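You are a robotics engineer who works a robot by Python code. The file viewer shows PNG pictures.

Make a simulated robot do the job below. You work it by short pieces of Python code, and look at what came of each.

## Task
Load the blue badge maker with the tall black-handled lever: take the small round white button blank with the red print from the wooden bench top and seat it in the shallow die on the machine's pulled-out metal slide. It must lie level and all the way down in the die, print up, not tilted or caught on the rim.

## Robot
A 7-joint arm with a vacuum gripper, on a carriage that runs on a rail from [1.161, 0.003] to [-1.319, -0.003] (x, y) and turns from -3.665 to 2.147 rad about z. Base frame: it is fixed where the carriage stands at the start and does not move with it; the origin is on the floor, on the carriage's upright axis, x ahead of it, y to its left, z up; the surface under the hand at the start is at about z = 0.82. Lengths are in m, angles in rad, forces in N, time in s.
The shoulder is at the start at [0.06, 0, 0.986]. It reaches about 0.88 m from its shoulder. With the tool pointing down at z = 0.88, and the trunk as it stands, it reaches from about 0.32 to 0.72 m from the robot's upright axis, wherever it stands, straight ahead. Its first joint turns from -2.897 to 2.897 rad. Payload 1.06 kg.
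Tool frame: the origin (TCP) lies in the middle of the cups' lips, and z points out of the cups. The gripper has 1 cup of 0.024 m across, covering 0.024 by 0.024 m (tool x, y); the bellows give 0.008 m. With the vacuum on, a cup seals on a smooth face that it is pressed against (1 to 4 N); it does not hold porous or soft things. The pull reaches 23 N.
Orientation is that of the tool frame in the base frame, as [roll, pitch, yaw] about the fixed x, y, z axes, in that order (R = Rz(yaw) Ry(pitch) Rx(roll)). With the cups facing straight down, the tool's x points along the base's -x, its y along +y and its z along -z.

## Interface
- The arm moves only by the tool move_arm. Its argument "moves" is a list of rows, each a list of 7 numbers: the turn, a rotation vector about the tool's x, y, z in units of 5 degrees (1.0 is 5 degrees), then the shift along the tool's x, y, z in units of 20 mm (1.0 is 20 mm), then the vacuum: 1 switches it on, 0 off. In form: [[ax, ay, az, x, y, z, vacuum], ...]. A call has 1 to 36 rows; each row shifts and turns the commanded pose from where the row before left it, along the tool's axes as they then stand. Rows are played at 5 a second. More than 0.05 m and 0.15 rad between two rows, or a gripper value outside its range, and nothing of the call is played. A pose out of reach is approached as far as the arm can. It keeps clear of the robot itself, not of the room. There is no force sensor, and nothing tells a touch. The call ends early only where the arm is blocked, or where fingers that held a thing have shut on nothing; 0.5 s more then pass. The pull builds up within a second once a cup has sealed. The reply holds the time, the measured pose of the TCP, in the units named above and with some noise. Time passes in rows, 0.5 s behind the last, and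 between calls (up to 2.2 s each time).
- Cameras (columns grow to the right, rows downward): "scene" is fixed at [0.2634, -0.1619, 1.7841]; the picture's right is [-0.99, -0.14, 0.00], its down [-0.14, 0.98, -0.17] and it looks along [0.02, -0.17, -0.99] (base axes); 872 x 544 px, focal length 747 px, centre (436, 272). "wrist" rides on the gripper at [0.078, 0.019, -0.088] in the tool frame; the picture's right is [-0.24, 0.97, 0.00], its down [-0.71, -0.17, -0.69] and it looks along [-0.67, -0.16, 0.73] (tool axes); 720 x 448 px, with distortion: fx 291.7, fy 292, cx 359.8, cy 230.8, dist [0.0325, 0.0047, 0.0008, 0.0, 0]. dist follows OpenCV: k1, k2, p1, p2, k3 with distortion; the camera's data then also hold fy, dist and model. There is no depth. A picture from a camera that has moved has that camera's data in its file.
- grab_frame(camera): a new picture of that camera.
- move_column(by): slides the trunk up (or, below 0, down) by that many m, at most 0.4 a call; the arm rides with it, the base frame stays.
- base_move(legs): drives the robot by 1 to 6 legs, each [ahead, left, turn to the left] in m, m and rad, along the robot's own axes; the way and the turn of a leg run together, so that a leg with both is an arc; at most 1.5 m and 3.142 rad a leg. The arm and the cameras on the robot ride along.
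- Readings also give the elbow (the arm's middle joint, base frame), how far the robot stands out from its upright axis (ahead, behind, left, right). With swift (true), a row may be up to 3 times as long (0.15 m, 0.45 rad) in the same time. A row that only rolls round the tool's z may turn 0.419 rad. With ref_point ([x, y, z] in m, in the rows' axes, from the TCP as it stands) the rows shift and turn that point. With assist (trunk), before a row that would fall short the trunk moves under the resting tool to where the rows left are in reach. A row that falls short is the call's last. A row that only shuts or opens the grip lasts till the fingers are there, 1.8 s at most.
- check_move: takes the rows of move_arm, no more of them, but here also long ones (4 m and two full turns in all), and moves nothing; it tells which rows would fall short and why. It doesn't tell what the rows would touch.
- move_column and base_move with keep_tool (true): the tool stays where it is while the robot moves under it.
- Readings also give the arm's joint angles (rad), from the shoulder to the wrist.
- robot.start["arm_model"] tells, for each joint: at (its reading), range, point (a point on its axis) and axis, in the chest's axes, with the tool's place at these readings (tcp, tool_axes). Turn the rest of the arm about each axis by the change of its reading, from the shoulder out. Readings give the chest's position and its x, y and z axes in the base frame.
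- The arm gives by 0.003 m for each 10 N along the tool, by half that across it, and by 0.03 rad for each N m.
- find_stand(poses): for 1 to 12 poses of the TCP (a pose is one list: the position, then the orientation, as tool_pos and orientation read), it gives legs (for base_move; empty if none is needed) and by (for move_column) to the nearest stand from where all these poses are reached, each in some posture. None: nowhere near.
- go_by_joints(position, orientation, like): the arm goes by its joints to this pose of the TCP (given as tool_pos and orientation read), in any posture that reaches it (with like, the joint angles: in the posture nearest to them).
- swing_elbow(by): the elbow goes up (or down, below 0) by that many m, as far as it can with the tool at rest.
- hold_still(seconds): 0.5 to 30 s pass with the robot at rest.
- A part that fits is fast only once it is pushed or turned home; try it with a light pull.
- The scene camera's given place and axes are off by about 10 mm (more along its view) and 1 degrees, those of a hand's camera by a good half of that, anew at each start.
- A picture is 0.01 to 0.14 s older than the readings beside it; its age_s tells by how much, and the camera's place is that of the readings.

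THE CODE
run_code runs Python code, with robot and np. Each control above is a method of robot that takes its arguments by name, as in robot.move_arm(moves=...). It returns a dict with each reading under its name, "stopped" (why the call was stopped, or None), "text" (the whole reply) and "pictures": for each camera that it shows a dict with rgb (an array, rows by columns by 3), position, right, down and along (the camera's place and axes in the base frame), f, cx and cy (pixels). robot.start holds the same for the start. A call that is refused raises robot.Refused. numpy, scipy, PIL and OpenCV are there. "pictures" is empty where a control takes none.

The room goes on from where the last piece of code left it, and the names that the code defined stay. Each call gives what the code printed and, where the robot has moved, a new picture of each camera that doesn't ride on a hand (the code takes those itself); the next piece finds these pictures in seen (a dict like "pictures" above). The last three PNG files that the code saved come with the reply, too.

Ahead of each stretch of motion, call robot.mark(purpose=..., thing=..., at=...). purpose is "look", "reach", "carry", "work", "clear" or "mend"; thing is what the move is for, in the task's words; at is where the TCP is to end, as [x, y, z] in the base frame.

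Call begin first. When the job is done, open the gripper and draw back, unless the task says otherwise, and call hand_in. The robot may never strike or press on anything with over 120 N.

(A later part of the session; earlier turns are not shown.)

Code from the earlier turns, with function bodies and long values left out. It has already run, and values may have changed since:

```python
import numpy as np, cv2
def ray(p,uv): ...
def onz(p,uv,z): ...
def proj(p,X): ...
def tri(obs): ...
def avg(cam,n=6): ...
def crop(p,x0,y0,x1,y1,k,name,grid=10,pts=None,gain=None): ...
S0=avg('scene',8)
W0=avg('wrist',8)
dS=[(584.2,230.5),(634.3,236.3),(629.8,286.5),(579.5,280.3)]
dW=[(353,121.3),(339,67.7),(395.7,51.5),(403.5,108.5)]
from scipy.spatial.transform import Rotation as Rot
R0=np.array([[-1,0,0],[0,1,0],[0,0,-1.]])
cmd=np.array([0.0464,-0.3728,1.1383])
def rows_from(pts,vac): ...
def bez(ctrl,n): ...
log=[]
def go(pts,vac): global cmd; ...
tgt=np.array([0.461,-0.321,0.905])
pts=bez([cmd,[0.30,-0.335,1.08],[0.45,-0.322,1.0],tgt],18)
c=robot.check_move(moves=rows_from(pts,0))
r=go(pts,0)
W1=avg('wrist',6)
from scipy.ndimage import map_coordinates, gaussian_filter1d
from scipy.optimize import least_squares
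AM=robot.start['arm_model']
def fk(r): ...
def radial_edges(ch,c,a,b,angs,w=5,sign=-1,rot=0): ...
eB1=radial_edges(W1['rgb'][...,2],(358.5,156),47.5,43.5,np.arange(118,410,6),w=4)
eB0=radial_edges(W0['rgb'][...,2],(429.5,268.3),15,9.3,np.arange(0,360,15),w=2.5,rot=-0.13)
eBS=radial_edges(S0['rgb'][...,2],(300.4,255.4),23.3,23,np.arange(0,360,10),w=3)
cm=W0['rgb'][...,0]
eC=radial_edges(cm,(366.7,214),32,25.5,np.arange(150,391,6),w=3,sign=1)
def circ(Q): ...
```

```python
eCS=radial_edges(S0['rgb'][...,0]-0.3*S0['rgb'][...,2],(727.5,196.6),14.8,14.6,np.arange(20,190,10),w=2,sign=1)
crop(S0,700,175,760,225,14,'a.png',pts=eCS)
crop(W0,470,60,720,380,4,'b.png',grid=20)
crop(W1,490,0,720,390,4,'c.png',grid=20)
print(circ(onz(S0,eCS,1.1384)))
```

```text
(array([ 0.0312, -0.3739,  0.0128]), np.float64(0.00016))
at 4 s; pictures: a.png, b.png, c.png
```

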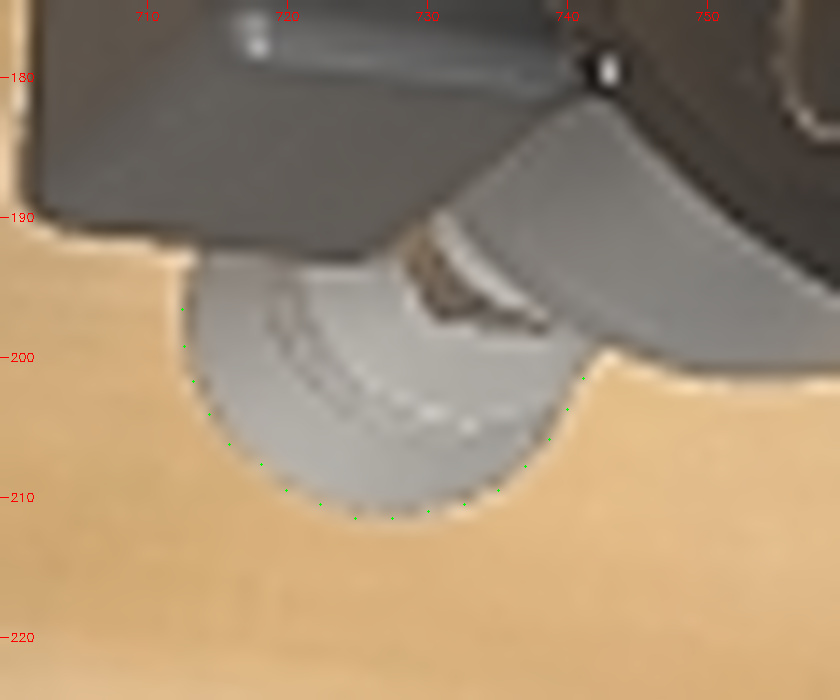

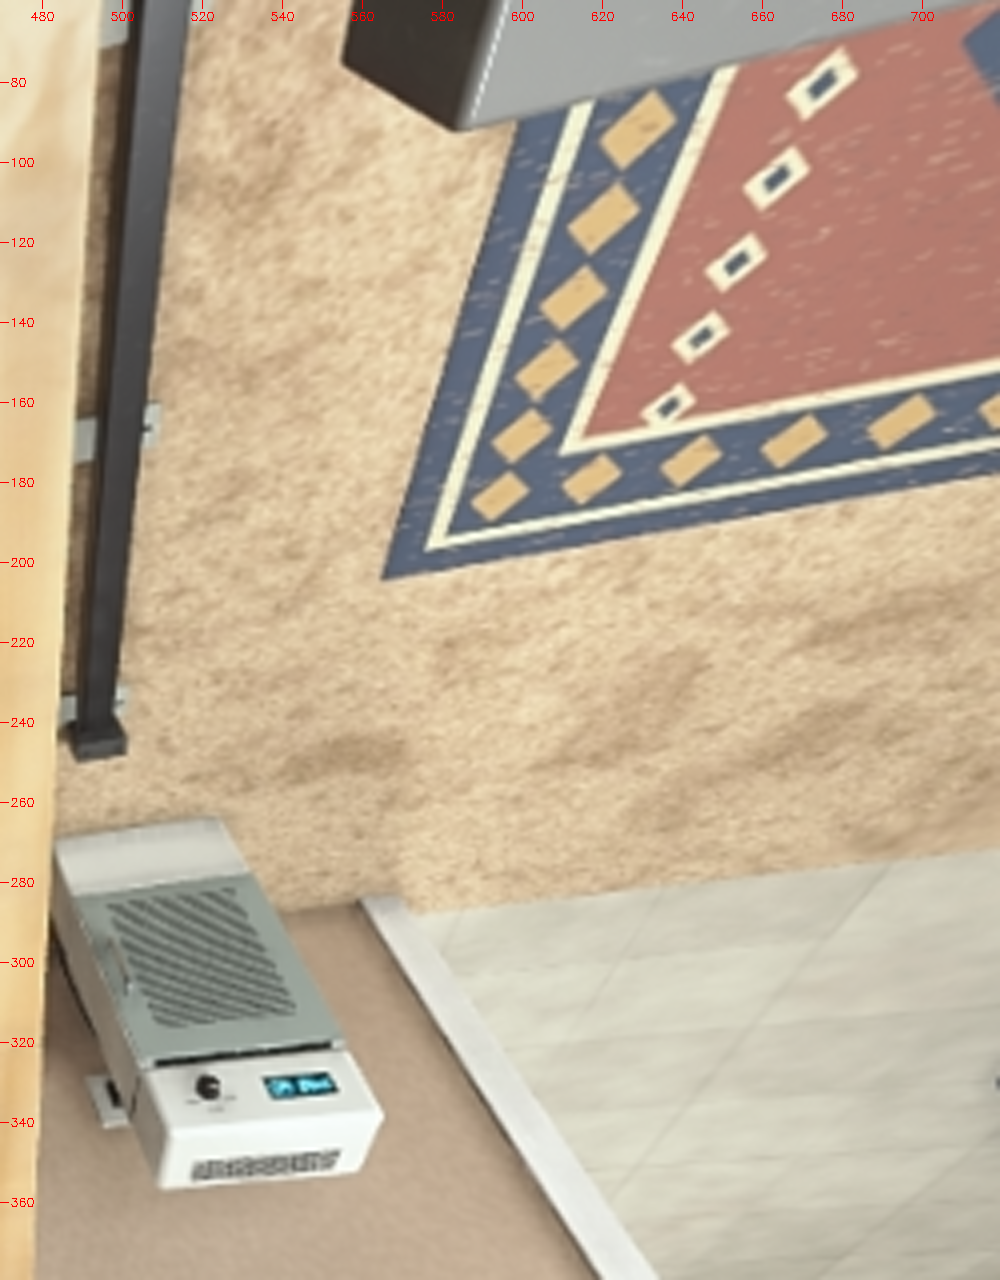

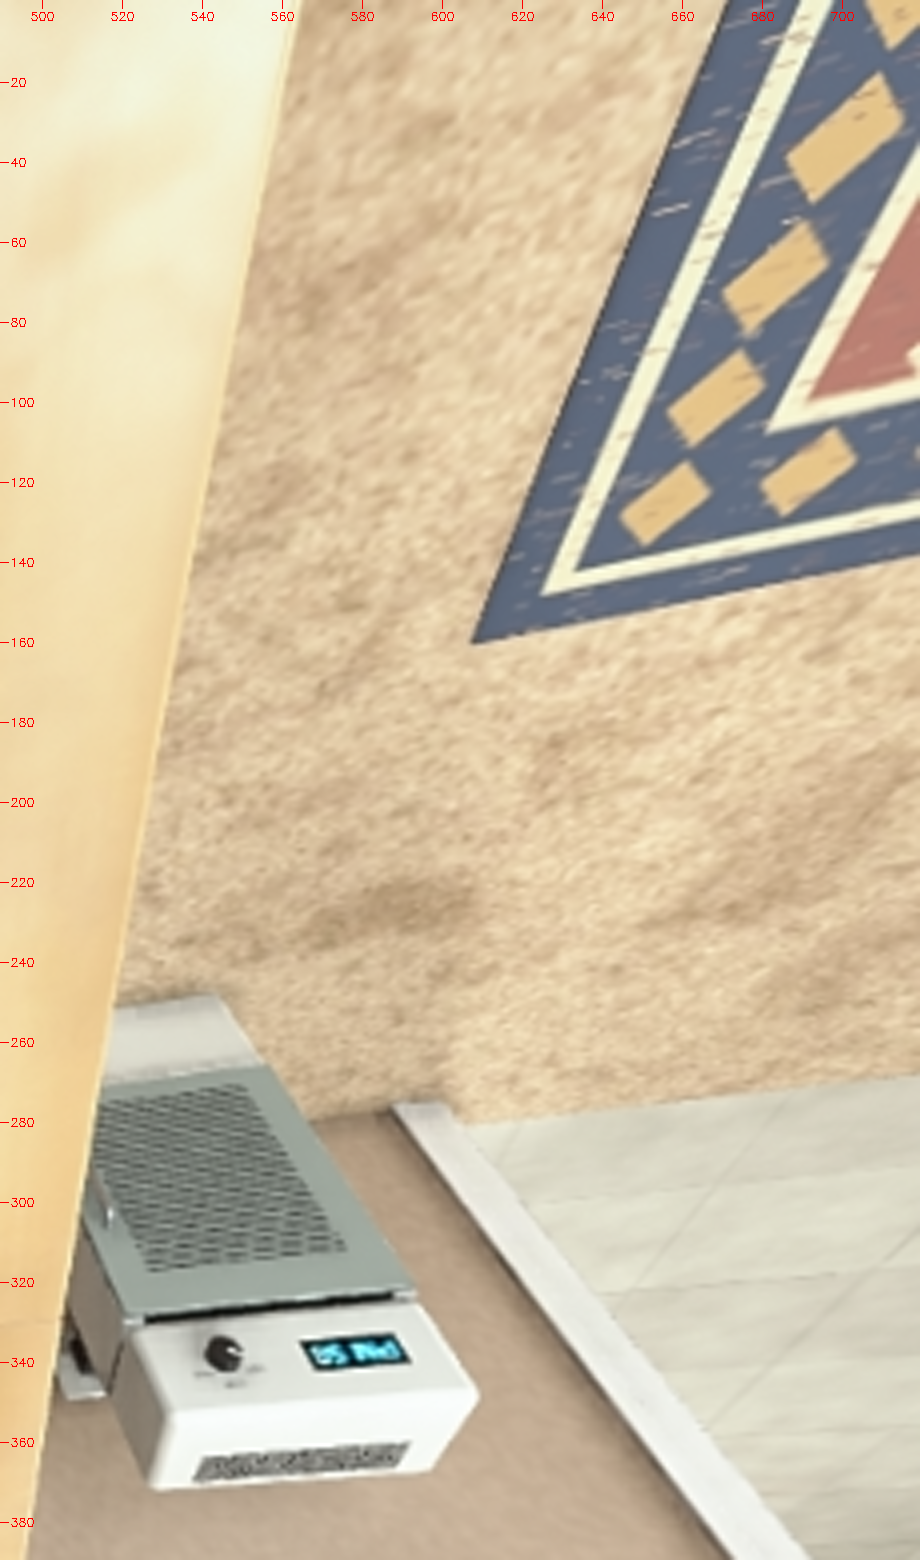

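```python
# nominal wrist mount in tool frame
def orth(M):
    U,_,V=np.linalg.svd(M);return U@V
def axes(p): return np.stack([p['right'],p['down'],p['along']],1)
Rw=orth(R0.T@(axes(W0)+axes(W1)));tw=np.array([0.078,0.019,-0.088]);print(Rw.T.round(4))
Rs=orth(axes(S0));ts=S0['position'].copy()
def mk(base,R,t):
    q={k:base[k] for k in base if k!='rgb'};q['position']=t;q['right'],q['down'],q['along']=R.T;return q
views={'W0':(np.array([0.0465,-0.3728,1.1383]),np.zeros(3)),'W1':(np.array([0.4613,-0.3211,0.9051]),np.zeros(3))}
pts_obs=[ # (z or None, {view:uv})
 (0.004,{'W0':(564.8,204.3),'W1':(607,160.3)}),
 (0.004,{'W0':(594.3,183.5),'W1':(655.7,125.3)}),
 (0.004,{'W0':(599.8,168.3),'W1':(668.3,99)}),
 (0.004,{'W0':(606,151.8),'W1':(683.3,69)}),
 (0.004,{'W0':(612.8,133.8),'W1':(700.7,34)}),
 (0.004,{'W0':(617.3,179.1),'W1':(691.5,117.7)}),
 (None,{'W0':(521.4,331),'W1':(545.3,337.7)}),
 (None,{'W0':(544.5,330.7),'W1':(578.2,337.4)}),
 (None,{'W0':(558.7,284.3),'W1':(586.7,276)}),
 (None,{'S':(542.3,292.3),'W0':(419.8,131.2)}),
 (None,{'S':(605.6,314.8),'W0':(441.7,77.5)}),
 (None,{'S':(641,146.6),'W0':(272,166)}),
 (None,{'S':(573.7,222.4),'W0':(348.3,131.7)}),
 (None,{'S':(643.7,230.1),'W0':(325.8,55.7)}),
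 (None,{'S':(638.3,298.5),'W0':(404.3,32.3)}),
]
die_obs={'S':dS,'W0':dW}
blank_obs={'S':(eBS,0.3),'W0':(eB0,0.3),'W1':(eB1,0.3)}
def unpack(x):
    o={'dtw':x[0:3],'dRw':x[3:6],'dts':x[6:9],'dRs':x[9:12],'B':x[12:15],'rB':x[15],'rC':x[16],'zC':x[17],'D':x[18:21],'yaw':x[21],'h':x[22]}
    cams={'S':mk(S0,Rot.from_rotvec(o['dRs']).as_matrix()@Rs,ts+o['dts'])}
    Rc=Rot.from_rotvec(o['dRw']).as_matrix()@Rw;tc=tw+o['dtw'];o['Rc']=Rc;o['tc']=tc
    i=23;o['dv']=[]
    for k,(P,rv) in views.items():
        d=x[i:i+6];i+=6;o['dv'].append(d);R=Rot.from_rotvec(rv+d[3:]).as_matrix()@R0
        cams[k]=mk(W0,R@Rc,P+d[:3]+R@tc)
    cams['T']=mk(W0,R0@Rc,R0@tc)
    o['cams']=cams;o['X']=x[i:].reshape(-1,3);return o
def circ_res(cam,e,c,r,sig):
    Q=onz(cam,e,c[2]);d=Q[:,:2]-c[:2];d/=np.linalg.norm(d,axis=1,keepdims=True)
    Qn=np.c_[c[:2]+r*d,np.full(len(d),c[2])];Qt=Qn+1e-4*np.c_[-d[:,1],d[:,0],0*d[:,0]]
    a=proj(cam,Qn);t=proj(cam,Qt)-a;t/=np.linalg.norm(t,axis=1,keepdims=True)
    return ((e-a)[:,0]*t[:,1]-(e-a)[:,1]*t[:,0])/sig*np.sqrt(8/len(e))
def die_c(o,h=None,dz=0):
    h=o['h'] if h is None else h
    Rz=Rot.from_rotvec([0,0,o['yaw']]).as_matrix()
    return o['D']+np.array([[h,-h,dz],[-h,-h,dz],[-h,h,dz],[h,h,dz]])@Rz.T
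extra=[]
def res(x):
    o=unpack(x);C=o['cams'];R=[o['dtw']/0.004,o['dRw']/0.007,o['dts']/np.array([.008,.008,.015]),o['dRs']/0.012,[(o['rC']-0.0125)/0.0005,(o['zC']-0.0003)/0.0005]]
    for d in o['dv']:R+=[d[:3]/0.0005,d[3:]/0.0015]
    for (z,ob),X in zip(pts_obs,o['X']):
        for k,uv in ob.items():R.append((proj(C[k],X)[0]-uv)/0.6)
        if z is not None:R.append([(X[2]-z)/0.004])
    for k,uv in die_obs.items():R.append((proj(C[k],die_c(o))-uv).ravel()/0.6)
    for k,(e,sg) in blank_obs.items():R.append(circ_res(C[k],e,o['B'],o['rB'],sg))
    R.append(circ_res(C['T'],eC,np.array([0,0,o['zC']]),o['rC'],0.3))
    R.append(circ_res(C['S'],eCS,views['W0'][0]+o['dv'][0][:3]+[0,0,o['zC']],o['rC'],0.4))
    for f in extra:R.append(f(o))
    return np.concatenate([np.ravel(a) for a in R])
def solve():
    x0=np.r_[np.zeros(12),0.47,-0.323,0.826,0.03,0.0125,0,0.08,-0.363,0.87,0,0.0315,np.zeros(6*len(views))]
    C=unpack(np.r_[x0,0,0,0])['cams']
    x0=np.r_[x0,np.ravel([tri([(C[k],uv) for k,uv in ob.items()])[0] for z,ob in pts_obs])]
    f=least_squares(res,x0,x_scale=0.001,loss='soft_l1',f_scale=2);o=unpack(f.x)
    sd=np.sqrt(np.diag(np.linalg.inv(f.jac.T@f.jac)));so=unpack(sd)
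    print('cost',f.cost,len(f.fun)-len(x0))
    for k in ['dtw','dRw','dts','dRs','B','rB','rC','zC','D','yaw','h']:print(k,np.round(o[k],4),np.round(so[k],4))
    print(np.round(o['dv'],4))
    return o
o=solve();print(o['X'].round(3))
```

```text
[[-2.356e-01  9.718e-01 -7.000e-04]
 [-7.087e-01 -1.724e-01 -6.842e-01]
 [-6.650e-01 -1.607e-01  7.293e-01]]
cost 14.232450342951243 195
dtw [-0.006  -0.0041  0.0006] [0.0012 0.0003 0.0014]
dRw [-0.0019  0.0007  0.0048] [0.0039 0.0023 0.0032]
dts [ 0.0065  0.0038 -0.0057] [0.0052 0.0038 0.0023]
dRs [-0.0104 -0.0126 -0.0075] [0.0045 0.006  0.0031]
B [ 0.482  -0.3294  0.8253] [0.0014 0.0007 0.0021]
rB 0.0305 0.0002
rC 0.0126 0.0002
zC 0.0003 0.0005
D [ 0.0913 -0.37    0.8547] [0.0011 0.0012 0.002 ]
yaw 0.0023 0.0068
h 0.0319 0.0002
[[-0.     -0.0001 -0.      0.0001 -0.0003 -0.0005]
 [-0.      0.0001  0.      0.      0.0002  0.0003]]
[[ 1.162  0.452  0.003]
 [ 1.055  0.56   0.004]
 [ 0.969  0.559  0.004]
 [ 0.882  0.56   0.004]
 [ 0.796  0.56   0.004]
 [ 1.056  0.656  0.004]
 [ 1.59   0.122  0.449]
 [ 1.604  0.233  0.452]
 [ 1.88   0.554  0.015]
 [ 0.165 -0.319  0.838]
 [ 0.091 -0.294  0.878]
 [ 0.091 -0.469  0.989]
 [ 0.137 -0.413  0.85 ]
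 [ 0.047 -0.414  0.847]
 [ 0.046 -0.325  0.847]]
at 4 s; pictures: none, as the robot has not moved
```

```python
robot.mark(purpose='reach',thing='button blank',at=[0.482,-0.3294,0.824])
tgt=np.array([0.482,-0.3294,0.842])
r=go(bez([cmd,[0.480,-0.3286,0.875],tgt],6),0)
print(fk(r)[0].round(4),Rot.from_matrix(fk(r)[1]@R0.T).as_rotvec().round(4))
W2=avg('wrist',6);T2=cmd.copy()
print(W2['position']-R0@tw)
def camat(P,o): return mk(W0,R0@o['Rc'],np.array(P)+R0@o['tc'])
def ring(c,r,angs): 
    t=np.radians(angs);return np.c_[c[0]+r*np.cos(t),c[1]+r*np.sin(t),np.full(len(t),c[2])]
crop(W2,270,120,460,300,6,'a.png',pts=proj(camat(cmd,o),ring(o['B'],o['rB'],np.arange(0,360,5))))
```

```text
time_s: 5.7
tool_pos: [0.4826, -0.3288, 0.8434]
orientation: [3.139, 0.0, 3.141]
joint angles: [0.62, 0.675, -0.059, 1.541, 0.047, 0.927, -0.695]
elbow: [0.2506, -0.1391, 1.2199]
joints allow a turn about the tool's z of: [4.363, -2.967]
trunk travel left (down, up): [-0.393, 0.197]
robot x, y, heading: [-0.0042, 0.0028, -0.002]
stands out: [1.371, 1.529, 0.218, 0.386]
chest position: [-0.0002, -0.0003, 0.985]
chest axes: [[1.0, 0.0, 0.0], [0.0, 1.0, 0.0001], [0.0, -0.0001, 1.0]]
stopped None cmd [ 0.482  -0.3294  0.842 ]
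[ 0.4825 -0.3297  0.8435] [ 0.0004 -0.0005  0.0007]
[ 0.4829 -0.3297  0.843 ]
at 6 s; pictures: scene, a.png
```

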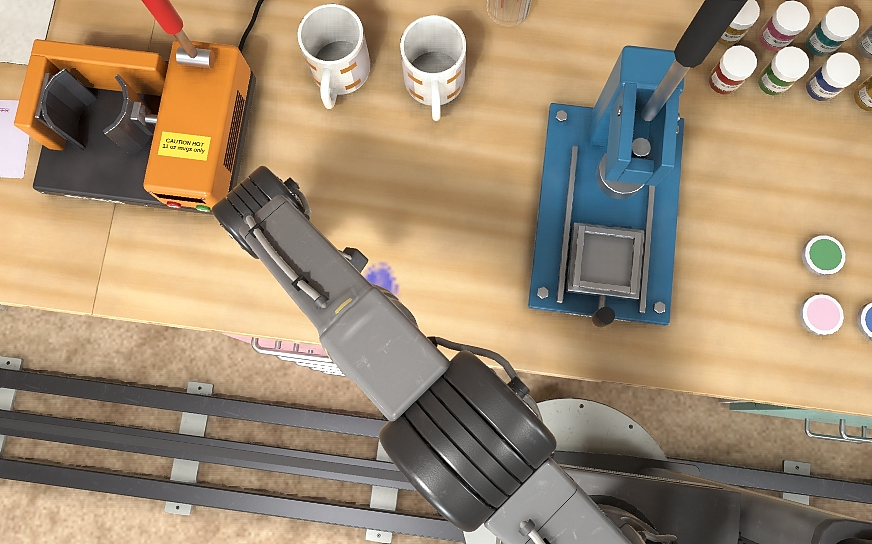

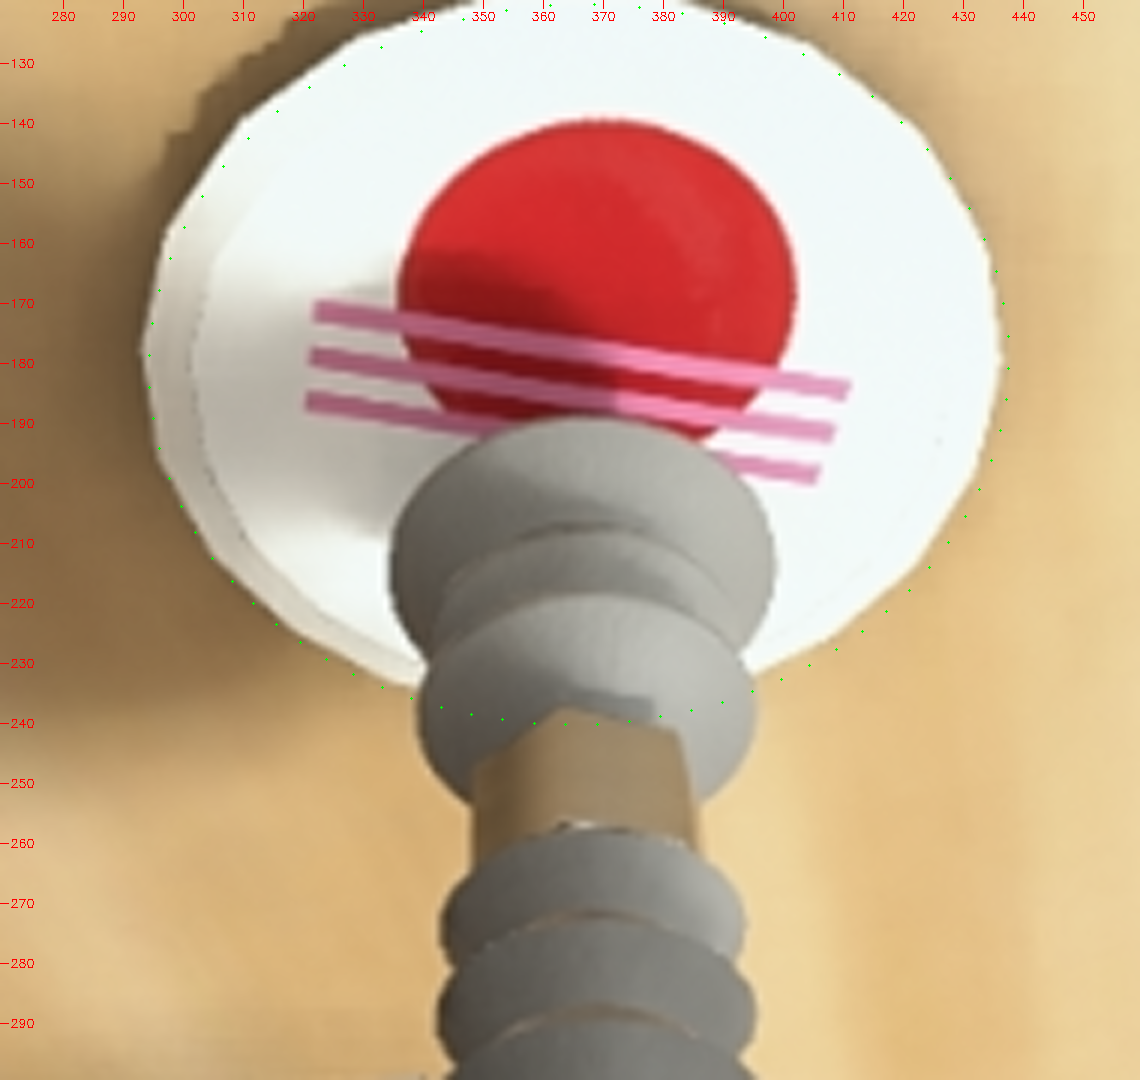

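```python
def edges_on(ch,P,w=4,sign=-1):
    # P: closed predicted outline; outward normal search
    c=P.mean(0);T=np.roll(P,-1,0)-np.roll(P,1,0);N=np.c_[T[:,1],-T[:,0]];N/=np.linalg.norm(N,axis=1,keepdims=True)
    N*=np.sign(((P-c)*N).sum(1))[:,None];out=[]
    for p0,n in zip(P,N):
        s=np.arange(-w,w+.01,.1);Q=p0+s[:,None]*n
        v=map_coordinates(ch,[Q[:,1],Q[:,0]],order=1,mode='nearest')
        g=gaussian_filter1d(v,6,order=1);g=np.abs(g) if sign==0 else sign*g
        out.append(Q[np.argmax(g)])
    return np.array(out)
P=proj(camat([0.4826,-0.3294,0.843],o),ring(o['B'],o['rB'],np.arange(0,360,4)))
e=edges_on(W2['rgb'][...,2],P);eB2=e[~((P[:,1]>200)&(P[:,0]>333)&(P[:,0]<400))]
views['W2']=(np.array([0.4825,-0.3295,0.8428]),np.zeros(3));blank_obs['W2']=(eB2,0.3)
o=solve()
crop(W2,270,95,460,255,7,'a.png',pts=eB2)
crop(W2,270,95,460,255,7,'b.png',gain=(200,255))
crop(W2,0,0,720,448,2,'c.png',grid=50)
```

```text
cost 17.94411034011587 268
dtw [-0.0061 -0.0041  0.0006] [0.0011 0.0003 0.0014]
dRw [-0.0011  0.0011  0.0049] [0.0033 0.0019 0.0029]
dts [ 0.0064  0.0042 -0.0056] [0.0052 0.0035 0.0022]
dRs [-0.011  -0.0128 -0.0075] [0.004  0.006  0.0029]
B [ 0.4822 -0.3298  0.8248] [0.0013 0.0005 0.0018]
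rB 0.0305 0.0002
rC 0.0126 0.0002
zC 0.0003 0.0005
D [ 0.0913 -0.3703  0.8544] [0.0011 0.001  0.0019]
yaw 0.0021 0.0067
h 0.032 0.0002
[[-0.     -0.0001 -0.      0.0001 -0.0003 -0.0006]
 [ 0.     -0.0001 -0.0001 -0.      0.0003  0.0004]
 [-0.      0.0002  0.0001 -0.     -0.0001 -0.    ]]
at 6 s; pictures: a.png, b.png, c.png
```

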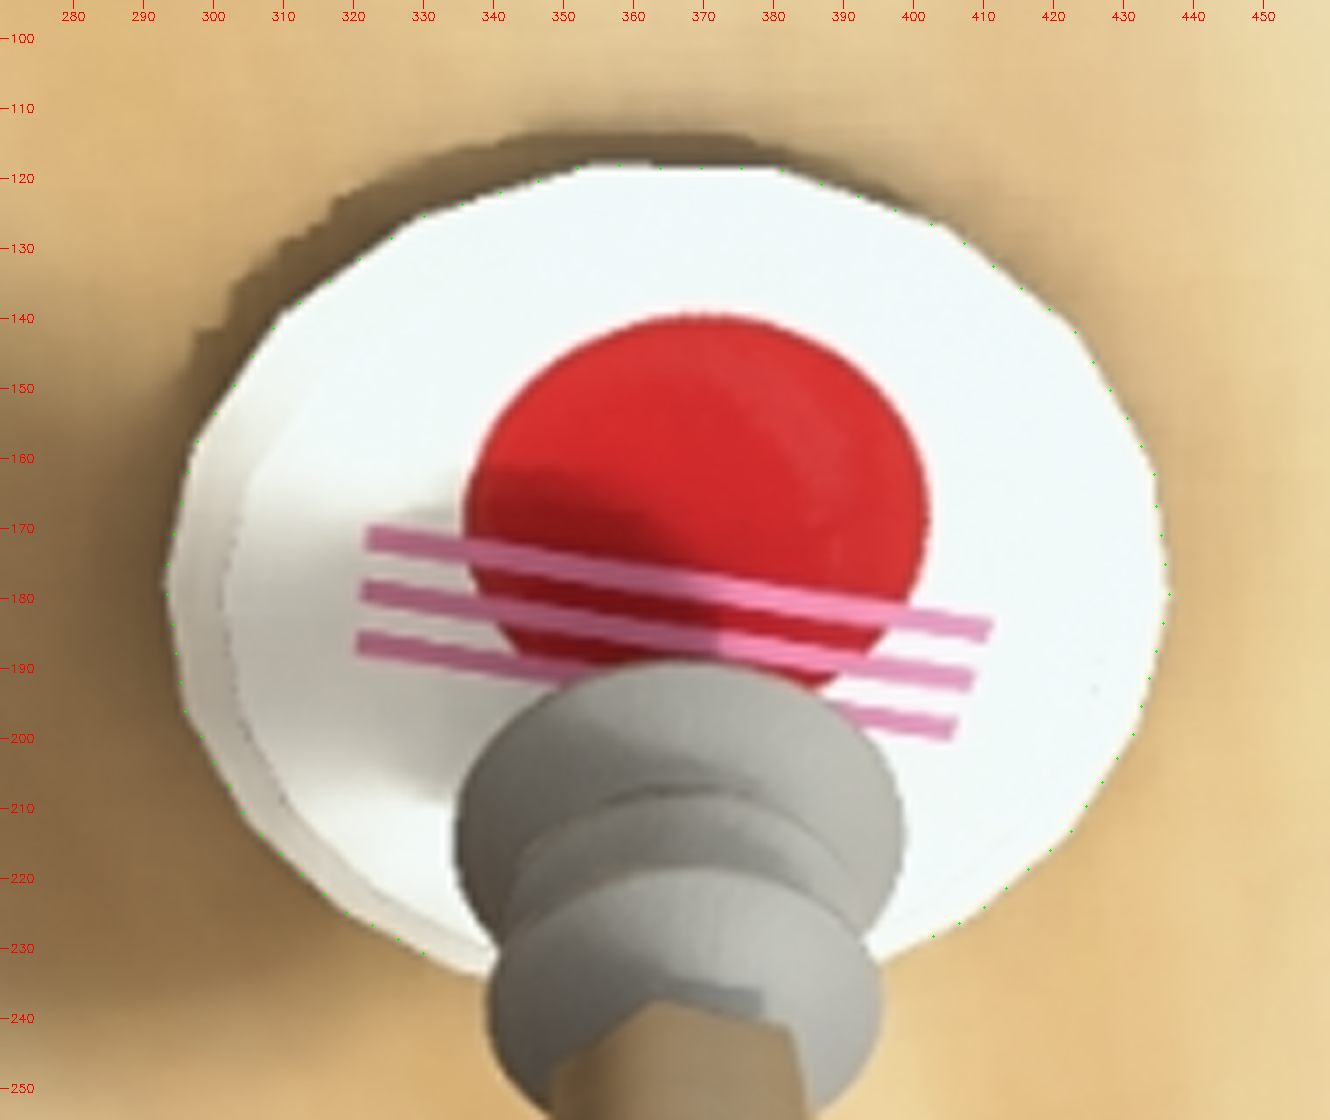

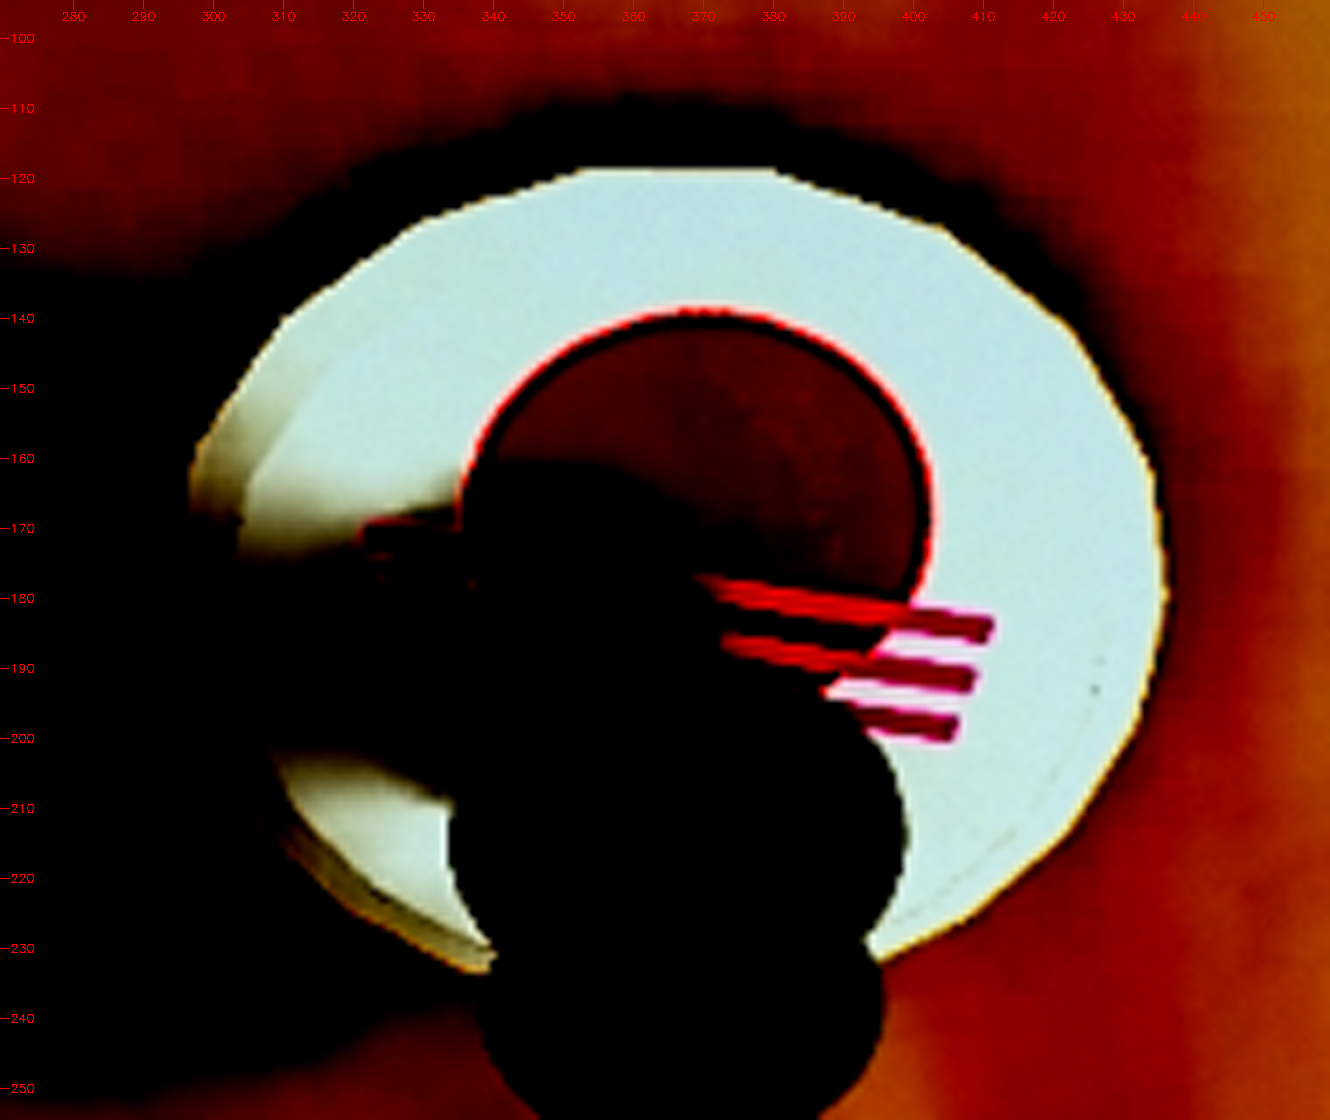

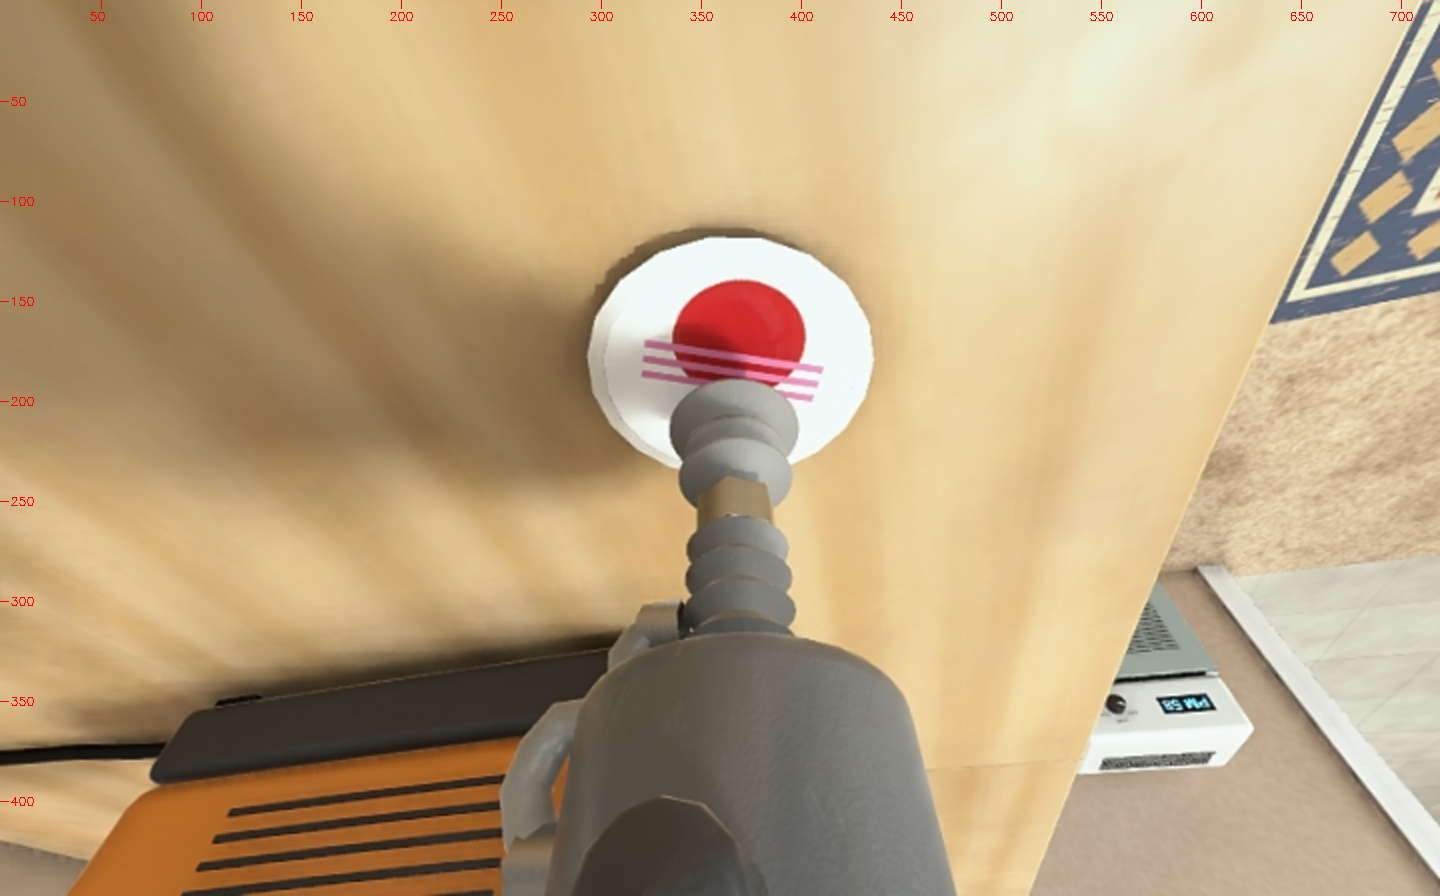

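```python
robot.mark(purpose='reach',thing='button blank',at=[0.482,-0.3297,0.822])
tgt=np.array([0.4819,-0.3297,0.822])
pts=bez([cmd,tgt],5)
rows=rows_from(pts,0)
for k in (3,4): rows[k][6]=1
rows+=[[0,0,0,0,0,0,1]]*2
r=robot.move_arm(moves=rows);cmd=tgt.copy();print(r['text'],r['stopped'])
print(fk(r)[0].round(4),Rot.from_matrix(fk(r)[1]@R0.T).as_rotvec().round(4))
W3=avg('wrist',6);print(W3['position']-R0@tw)
crop(W3,265,120,470,330,6,'a.png',pts=np.vstack([proj(camat(fk(r)[0],o),ring(o['B'],o['rB'],np.arange(0,360,5))),eC]))
```

```text
time_s: 7.1
tool_pos: [0.4816, -0.3305, 0.8248]
orientation: [3.141, 0.002, 3.141]
joint angles: [0.621, 0.709, -0.058, 1.55, 0.049, 0.883, -0.696]
elbow: [0.2578, -0.1425, 1.2126]
joints allow a turn about the tool's z of: [4.363, -2.967]
trunk travel left (down, up): [-0.393, 0.197]
robot x, y, heading: [-0.0042, 0.0028, -0.002]
stands out: [1.371, 1.529, 0.219, 0.387]
chest position: [-0.0003, -0.0001, 0.9851]
chest axes: [[1.0, 0.0, 0.0001], [0.0, 1.0, -0.0001], [-0.0001, 0.0001, 1.0]] None
[ 0.4823 -0.3298  0.8227] [-0.0007 -0.0009 -0.0001]
[ 0.4833 -0.3304  0.8224]
at 7 s; pictures: scene, a.png
```

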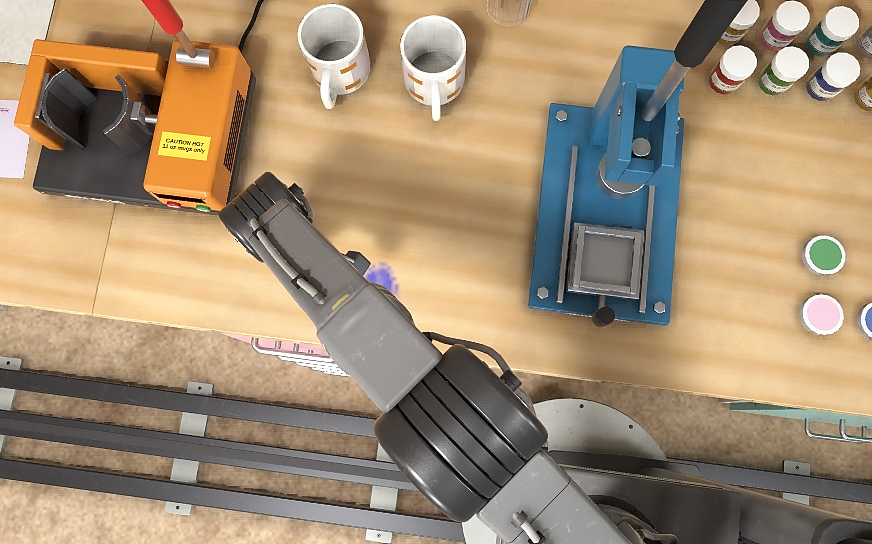

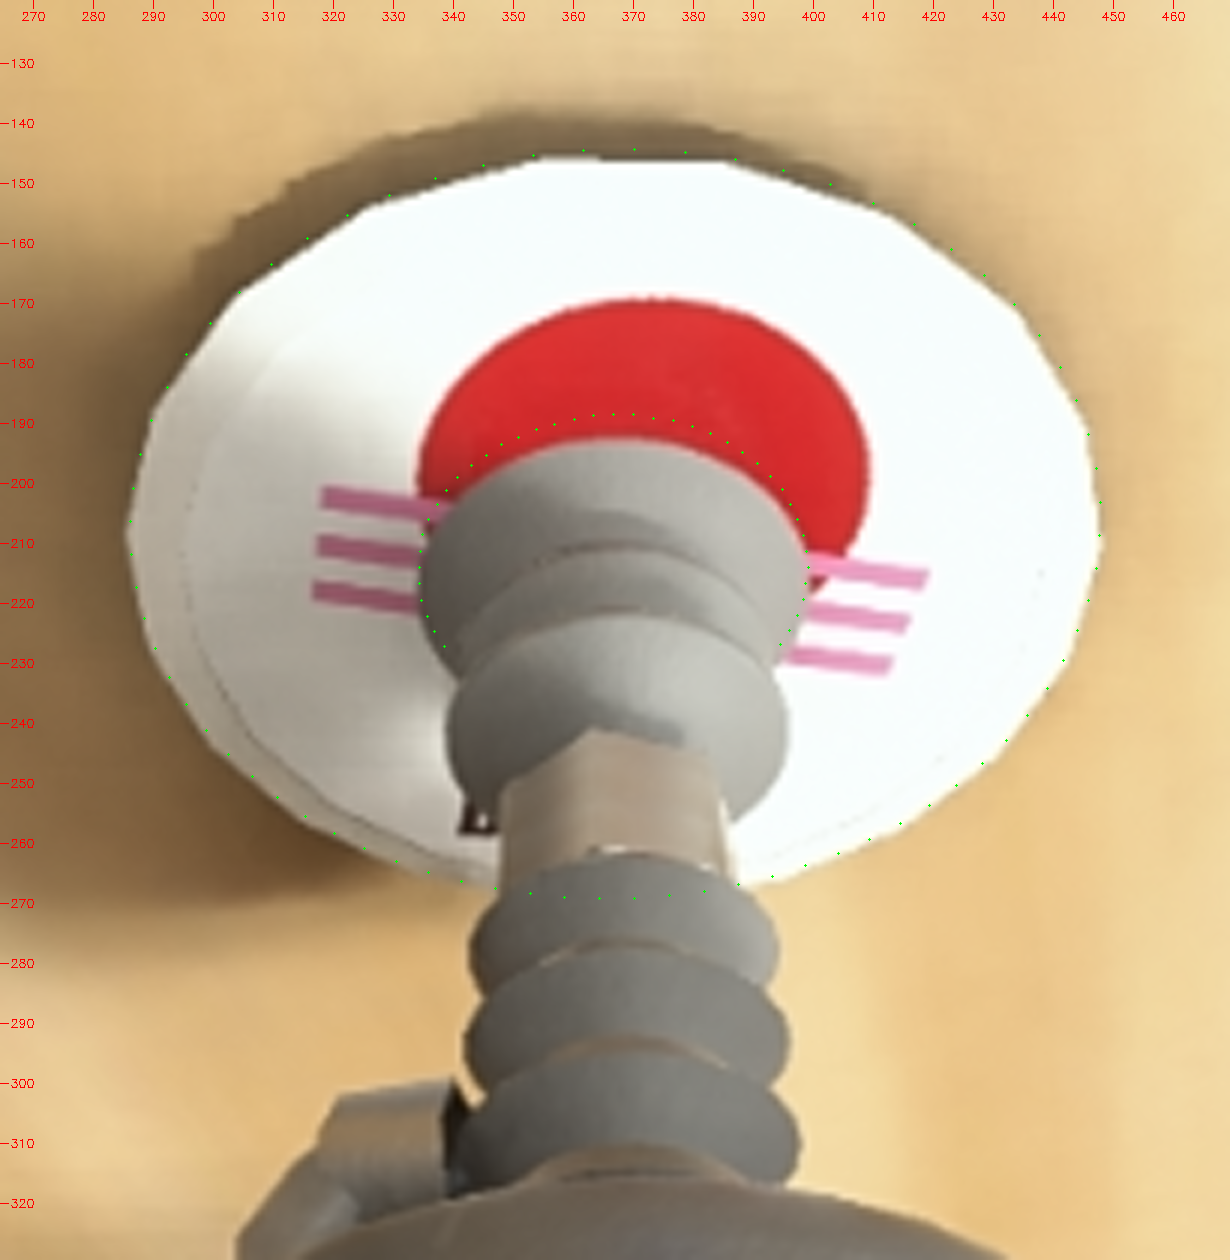

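```python
T3=fk(r)[0]
robot.mark(purpose='carry',thing='button blank',at=[0.0913,-0.3703,0.853])
p0=cmd+[0,0,-0.002]
lift=bez([p0,p0+[0,0,0.04],[0.455,-0.332,0.885]],6)
r=go(np.vstack([p0,p0,p0,p0,lift]),1)
print(fk(r)[0].round(4),Rot.from_matrix(fk(r)[1]@R0.T).as_rotvec().round(4))
W4=avg('wrist',6);print(W4['position']-R0@tw)
crop(W4,265,120,470,330,6,'a.png',pts=eC)
crop(W4,0,0,720,448,2,'c.png',grid=50)
```

```text
time_s: 9.6
tool_pos: [0.4544, -0.3317, 0.8852]
orientation: [3.139, 0.0, 3.141]
joint angles: [0.648, 0.559, -0.066, 1.607, 0.044, 0.977, -0.73]
elbow: [0.2221, -0.1267, 1.2455]
joints allow a turn about the tool's z of: [4.363, -2.967]
trunk travel left (down, up): [-0.393, 0.197]
robot x, y, heading: [-0.0042, 0.0028, -0.002]
stands out: [1.371, 1.529, 0.219, 0.387]
chest position: [-0.0002, -0.0002, 0.985]
chest axes: [[1.0, 0.0, 0.0], [0.0, 1.0, 0.0], [0.0, 0.0, 1.0]]
stopped None cmd [ 0.455 -0.332  0.885]
[ 0.4552 -0.3311  0.8845] [ 0.001  -0.001   0.0014]
[ 0.4561 -0.3303  0.8849]
at 10 s; pictures: scene, a.png, c.png
```

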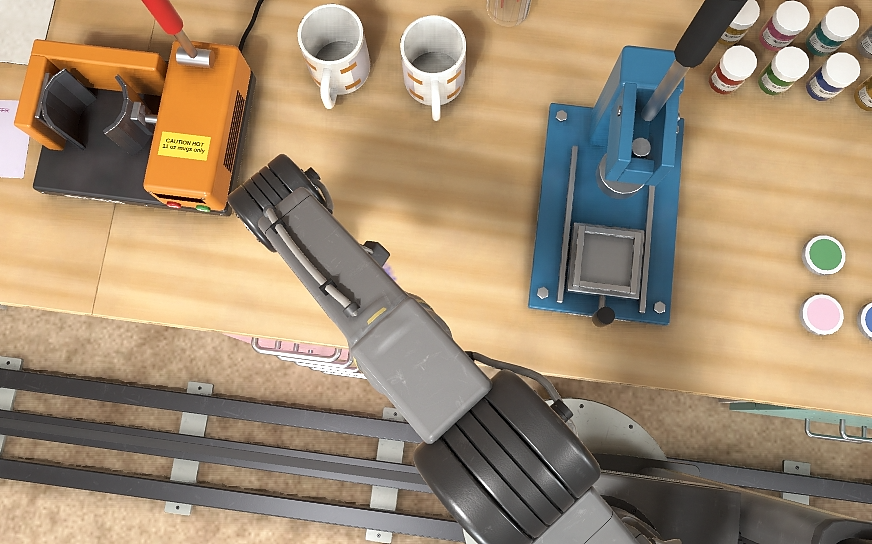

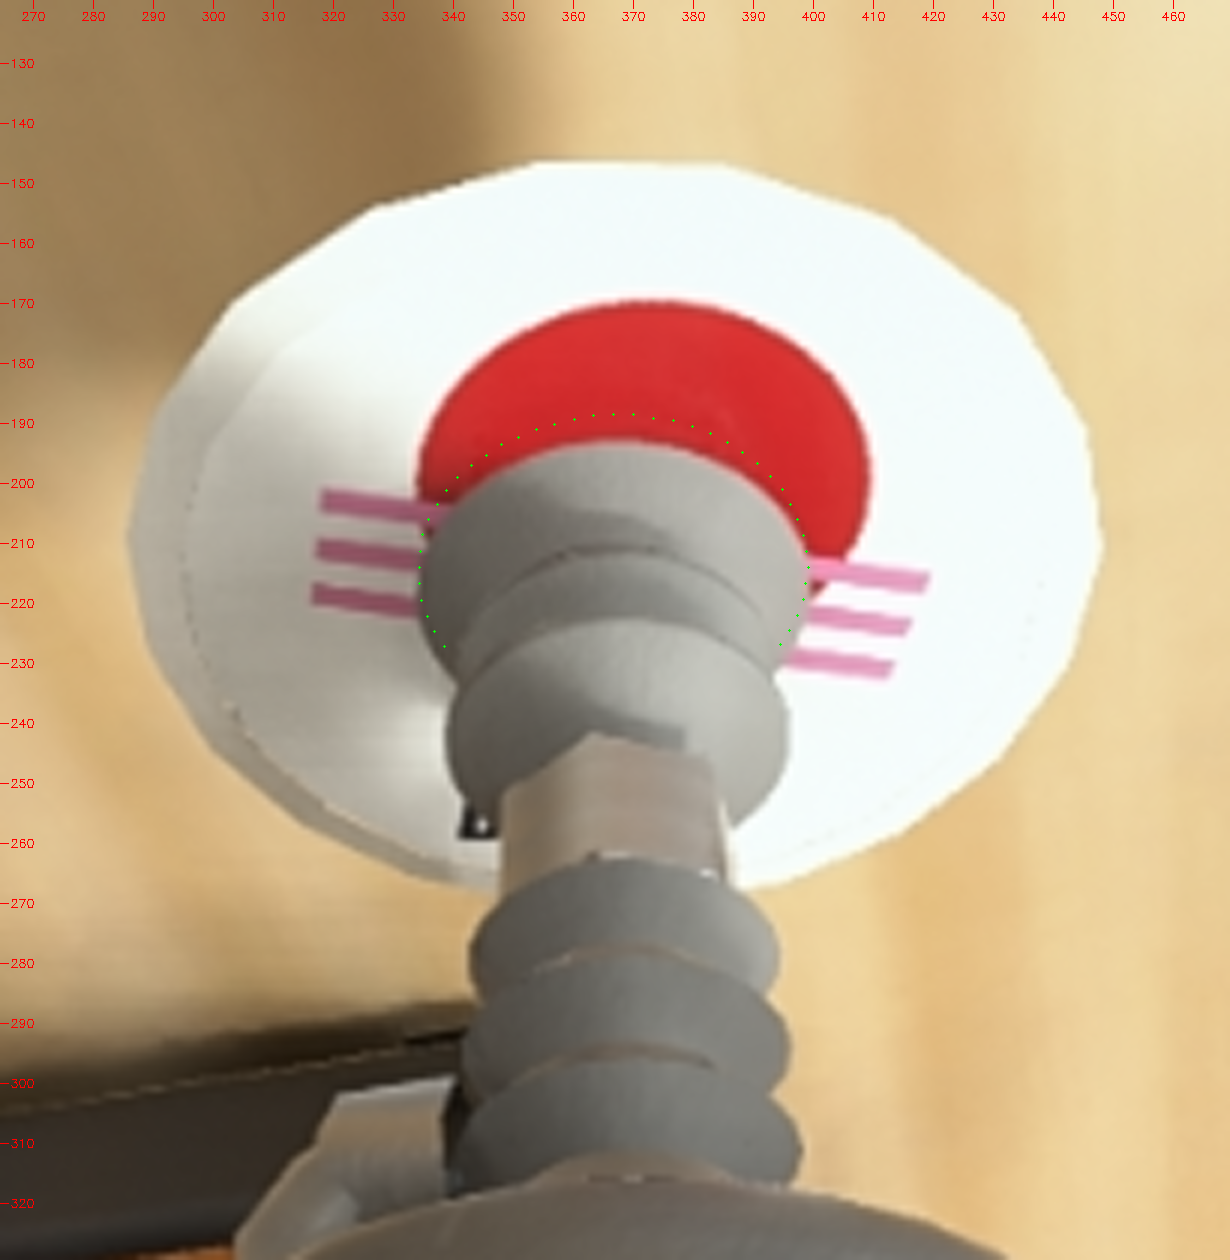

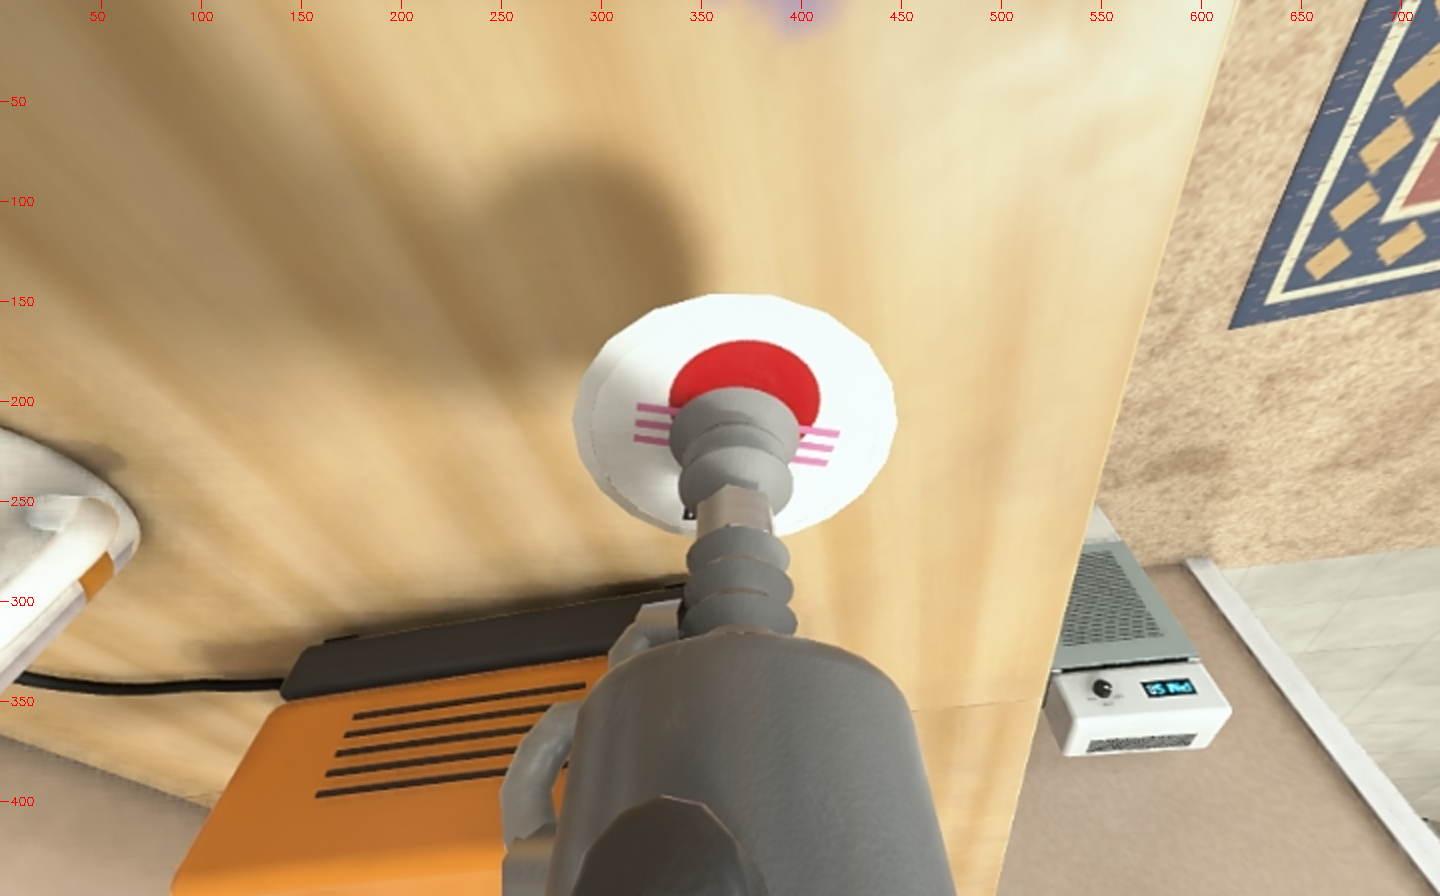

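```python
tgt=np.array([0.0913,-0.3695,0.922])
pts=bez([cmd,[0.38,-0.338,0.95],[0.14,-0.362,0.955],tgt],16)
print(np.linalg.norm(np.diff(np.vstack([cmd,pts]),axis=0),axis=1).max())
c=robot.check_move(moves=rows_from(np.vstack([pts,tgt-[0,0,.04],tgt-[0,0,.075]]),1));print(c['text'])
if 'every row is in reach' in c['text']:
    robot.mark(purpose='carry',thing='button blank',at=[0.0913,-0.3703,0.853])
    r=go(pts,1)
    print(fk(r)[0].round(4),Rot.from_matrix(fk(r)[1]@R0.T).as_rotvec().round(4))
    W5=avg('wrist',6);S5=avg('scene',6);r5=r;print(W5['position']-R0@tw)
    crop(W5,0,0,720,448,2,'c.png',grid=50)
    crop(W5,260,60,480,280,6,'a.png',pts=proj(camat(cmd,o),die_c(o)))
```

```text
0.03697121896581777
every row is in reach
time_s: 13.1
tool_pos: [0.0905, -0.369, 0.9218]
orientation: [3.139, 0.0, 3.141]
joint angles: [1.138, 0.129, -0.37, 2.131, 0.059, 0.892, -1.543]
elbow: [0.0808, -0.0761, 1.3101]
joints allow a turn about the tool's z of: [5.411, -1.396]
trunk travel left (down, up): [-0.393, 0.197]
robot x, y, heading: [-0.0042, 0.0028, -0.002]
stands out: [1.371, 1.529, 0.218, 0.414]
chest position: [-0.0002, -0.0002, 0.985]
chest axes: [[1.0, 0.0, 0.0], [0.0, 1.0, 0.0001], [0.0, -0.0001, 1.0]]
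stopped None cmd [ 0.0913 -0.3695  0.922 ]
[ 0.0901 -0.3688  0.9214] [0.0008 0.0007 0.0007]
[ 0.0906 -0.3687  0.9208]
at 13 s; pictures: scene, c.png, a.png
```

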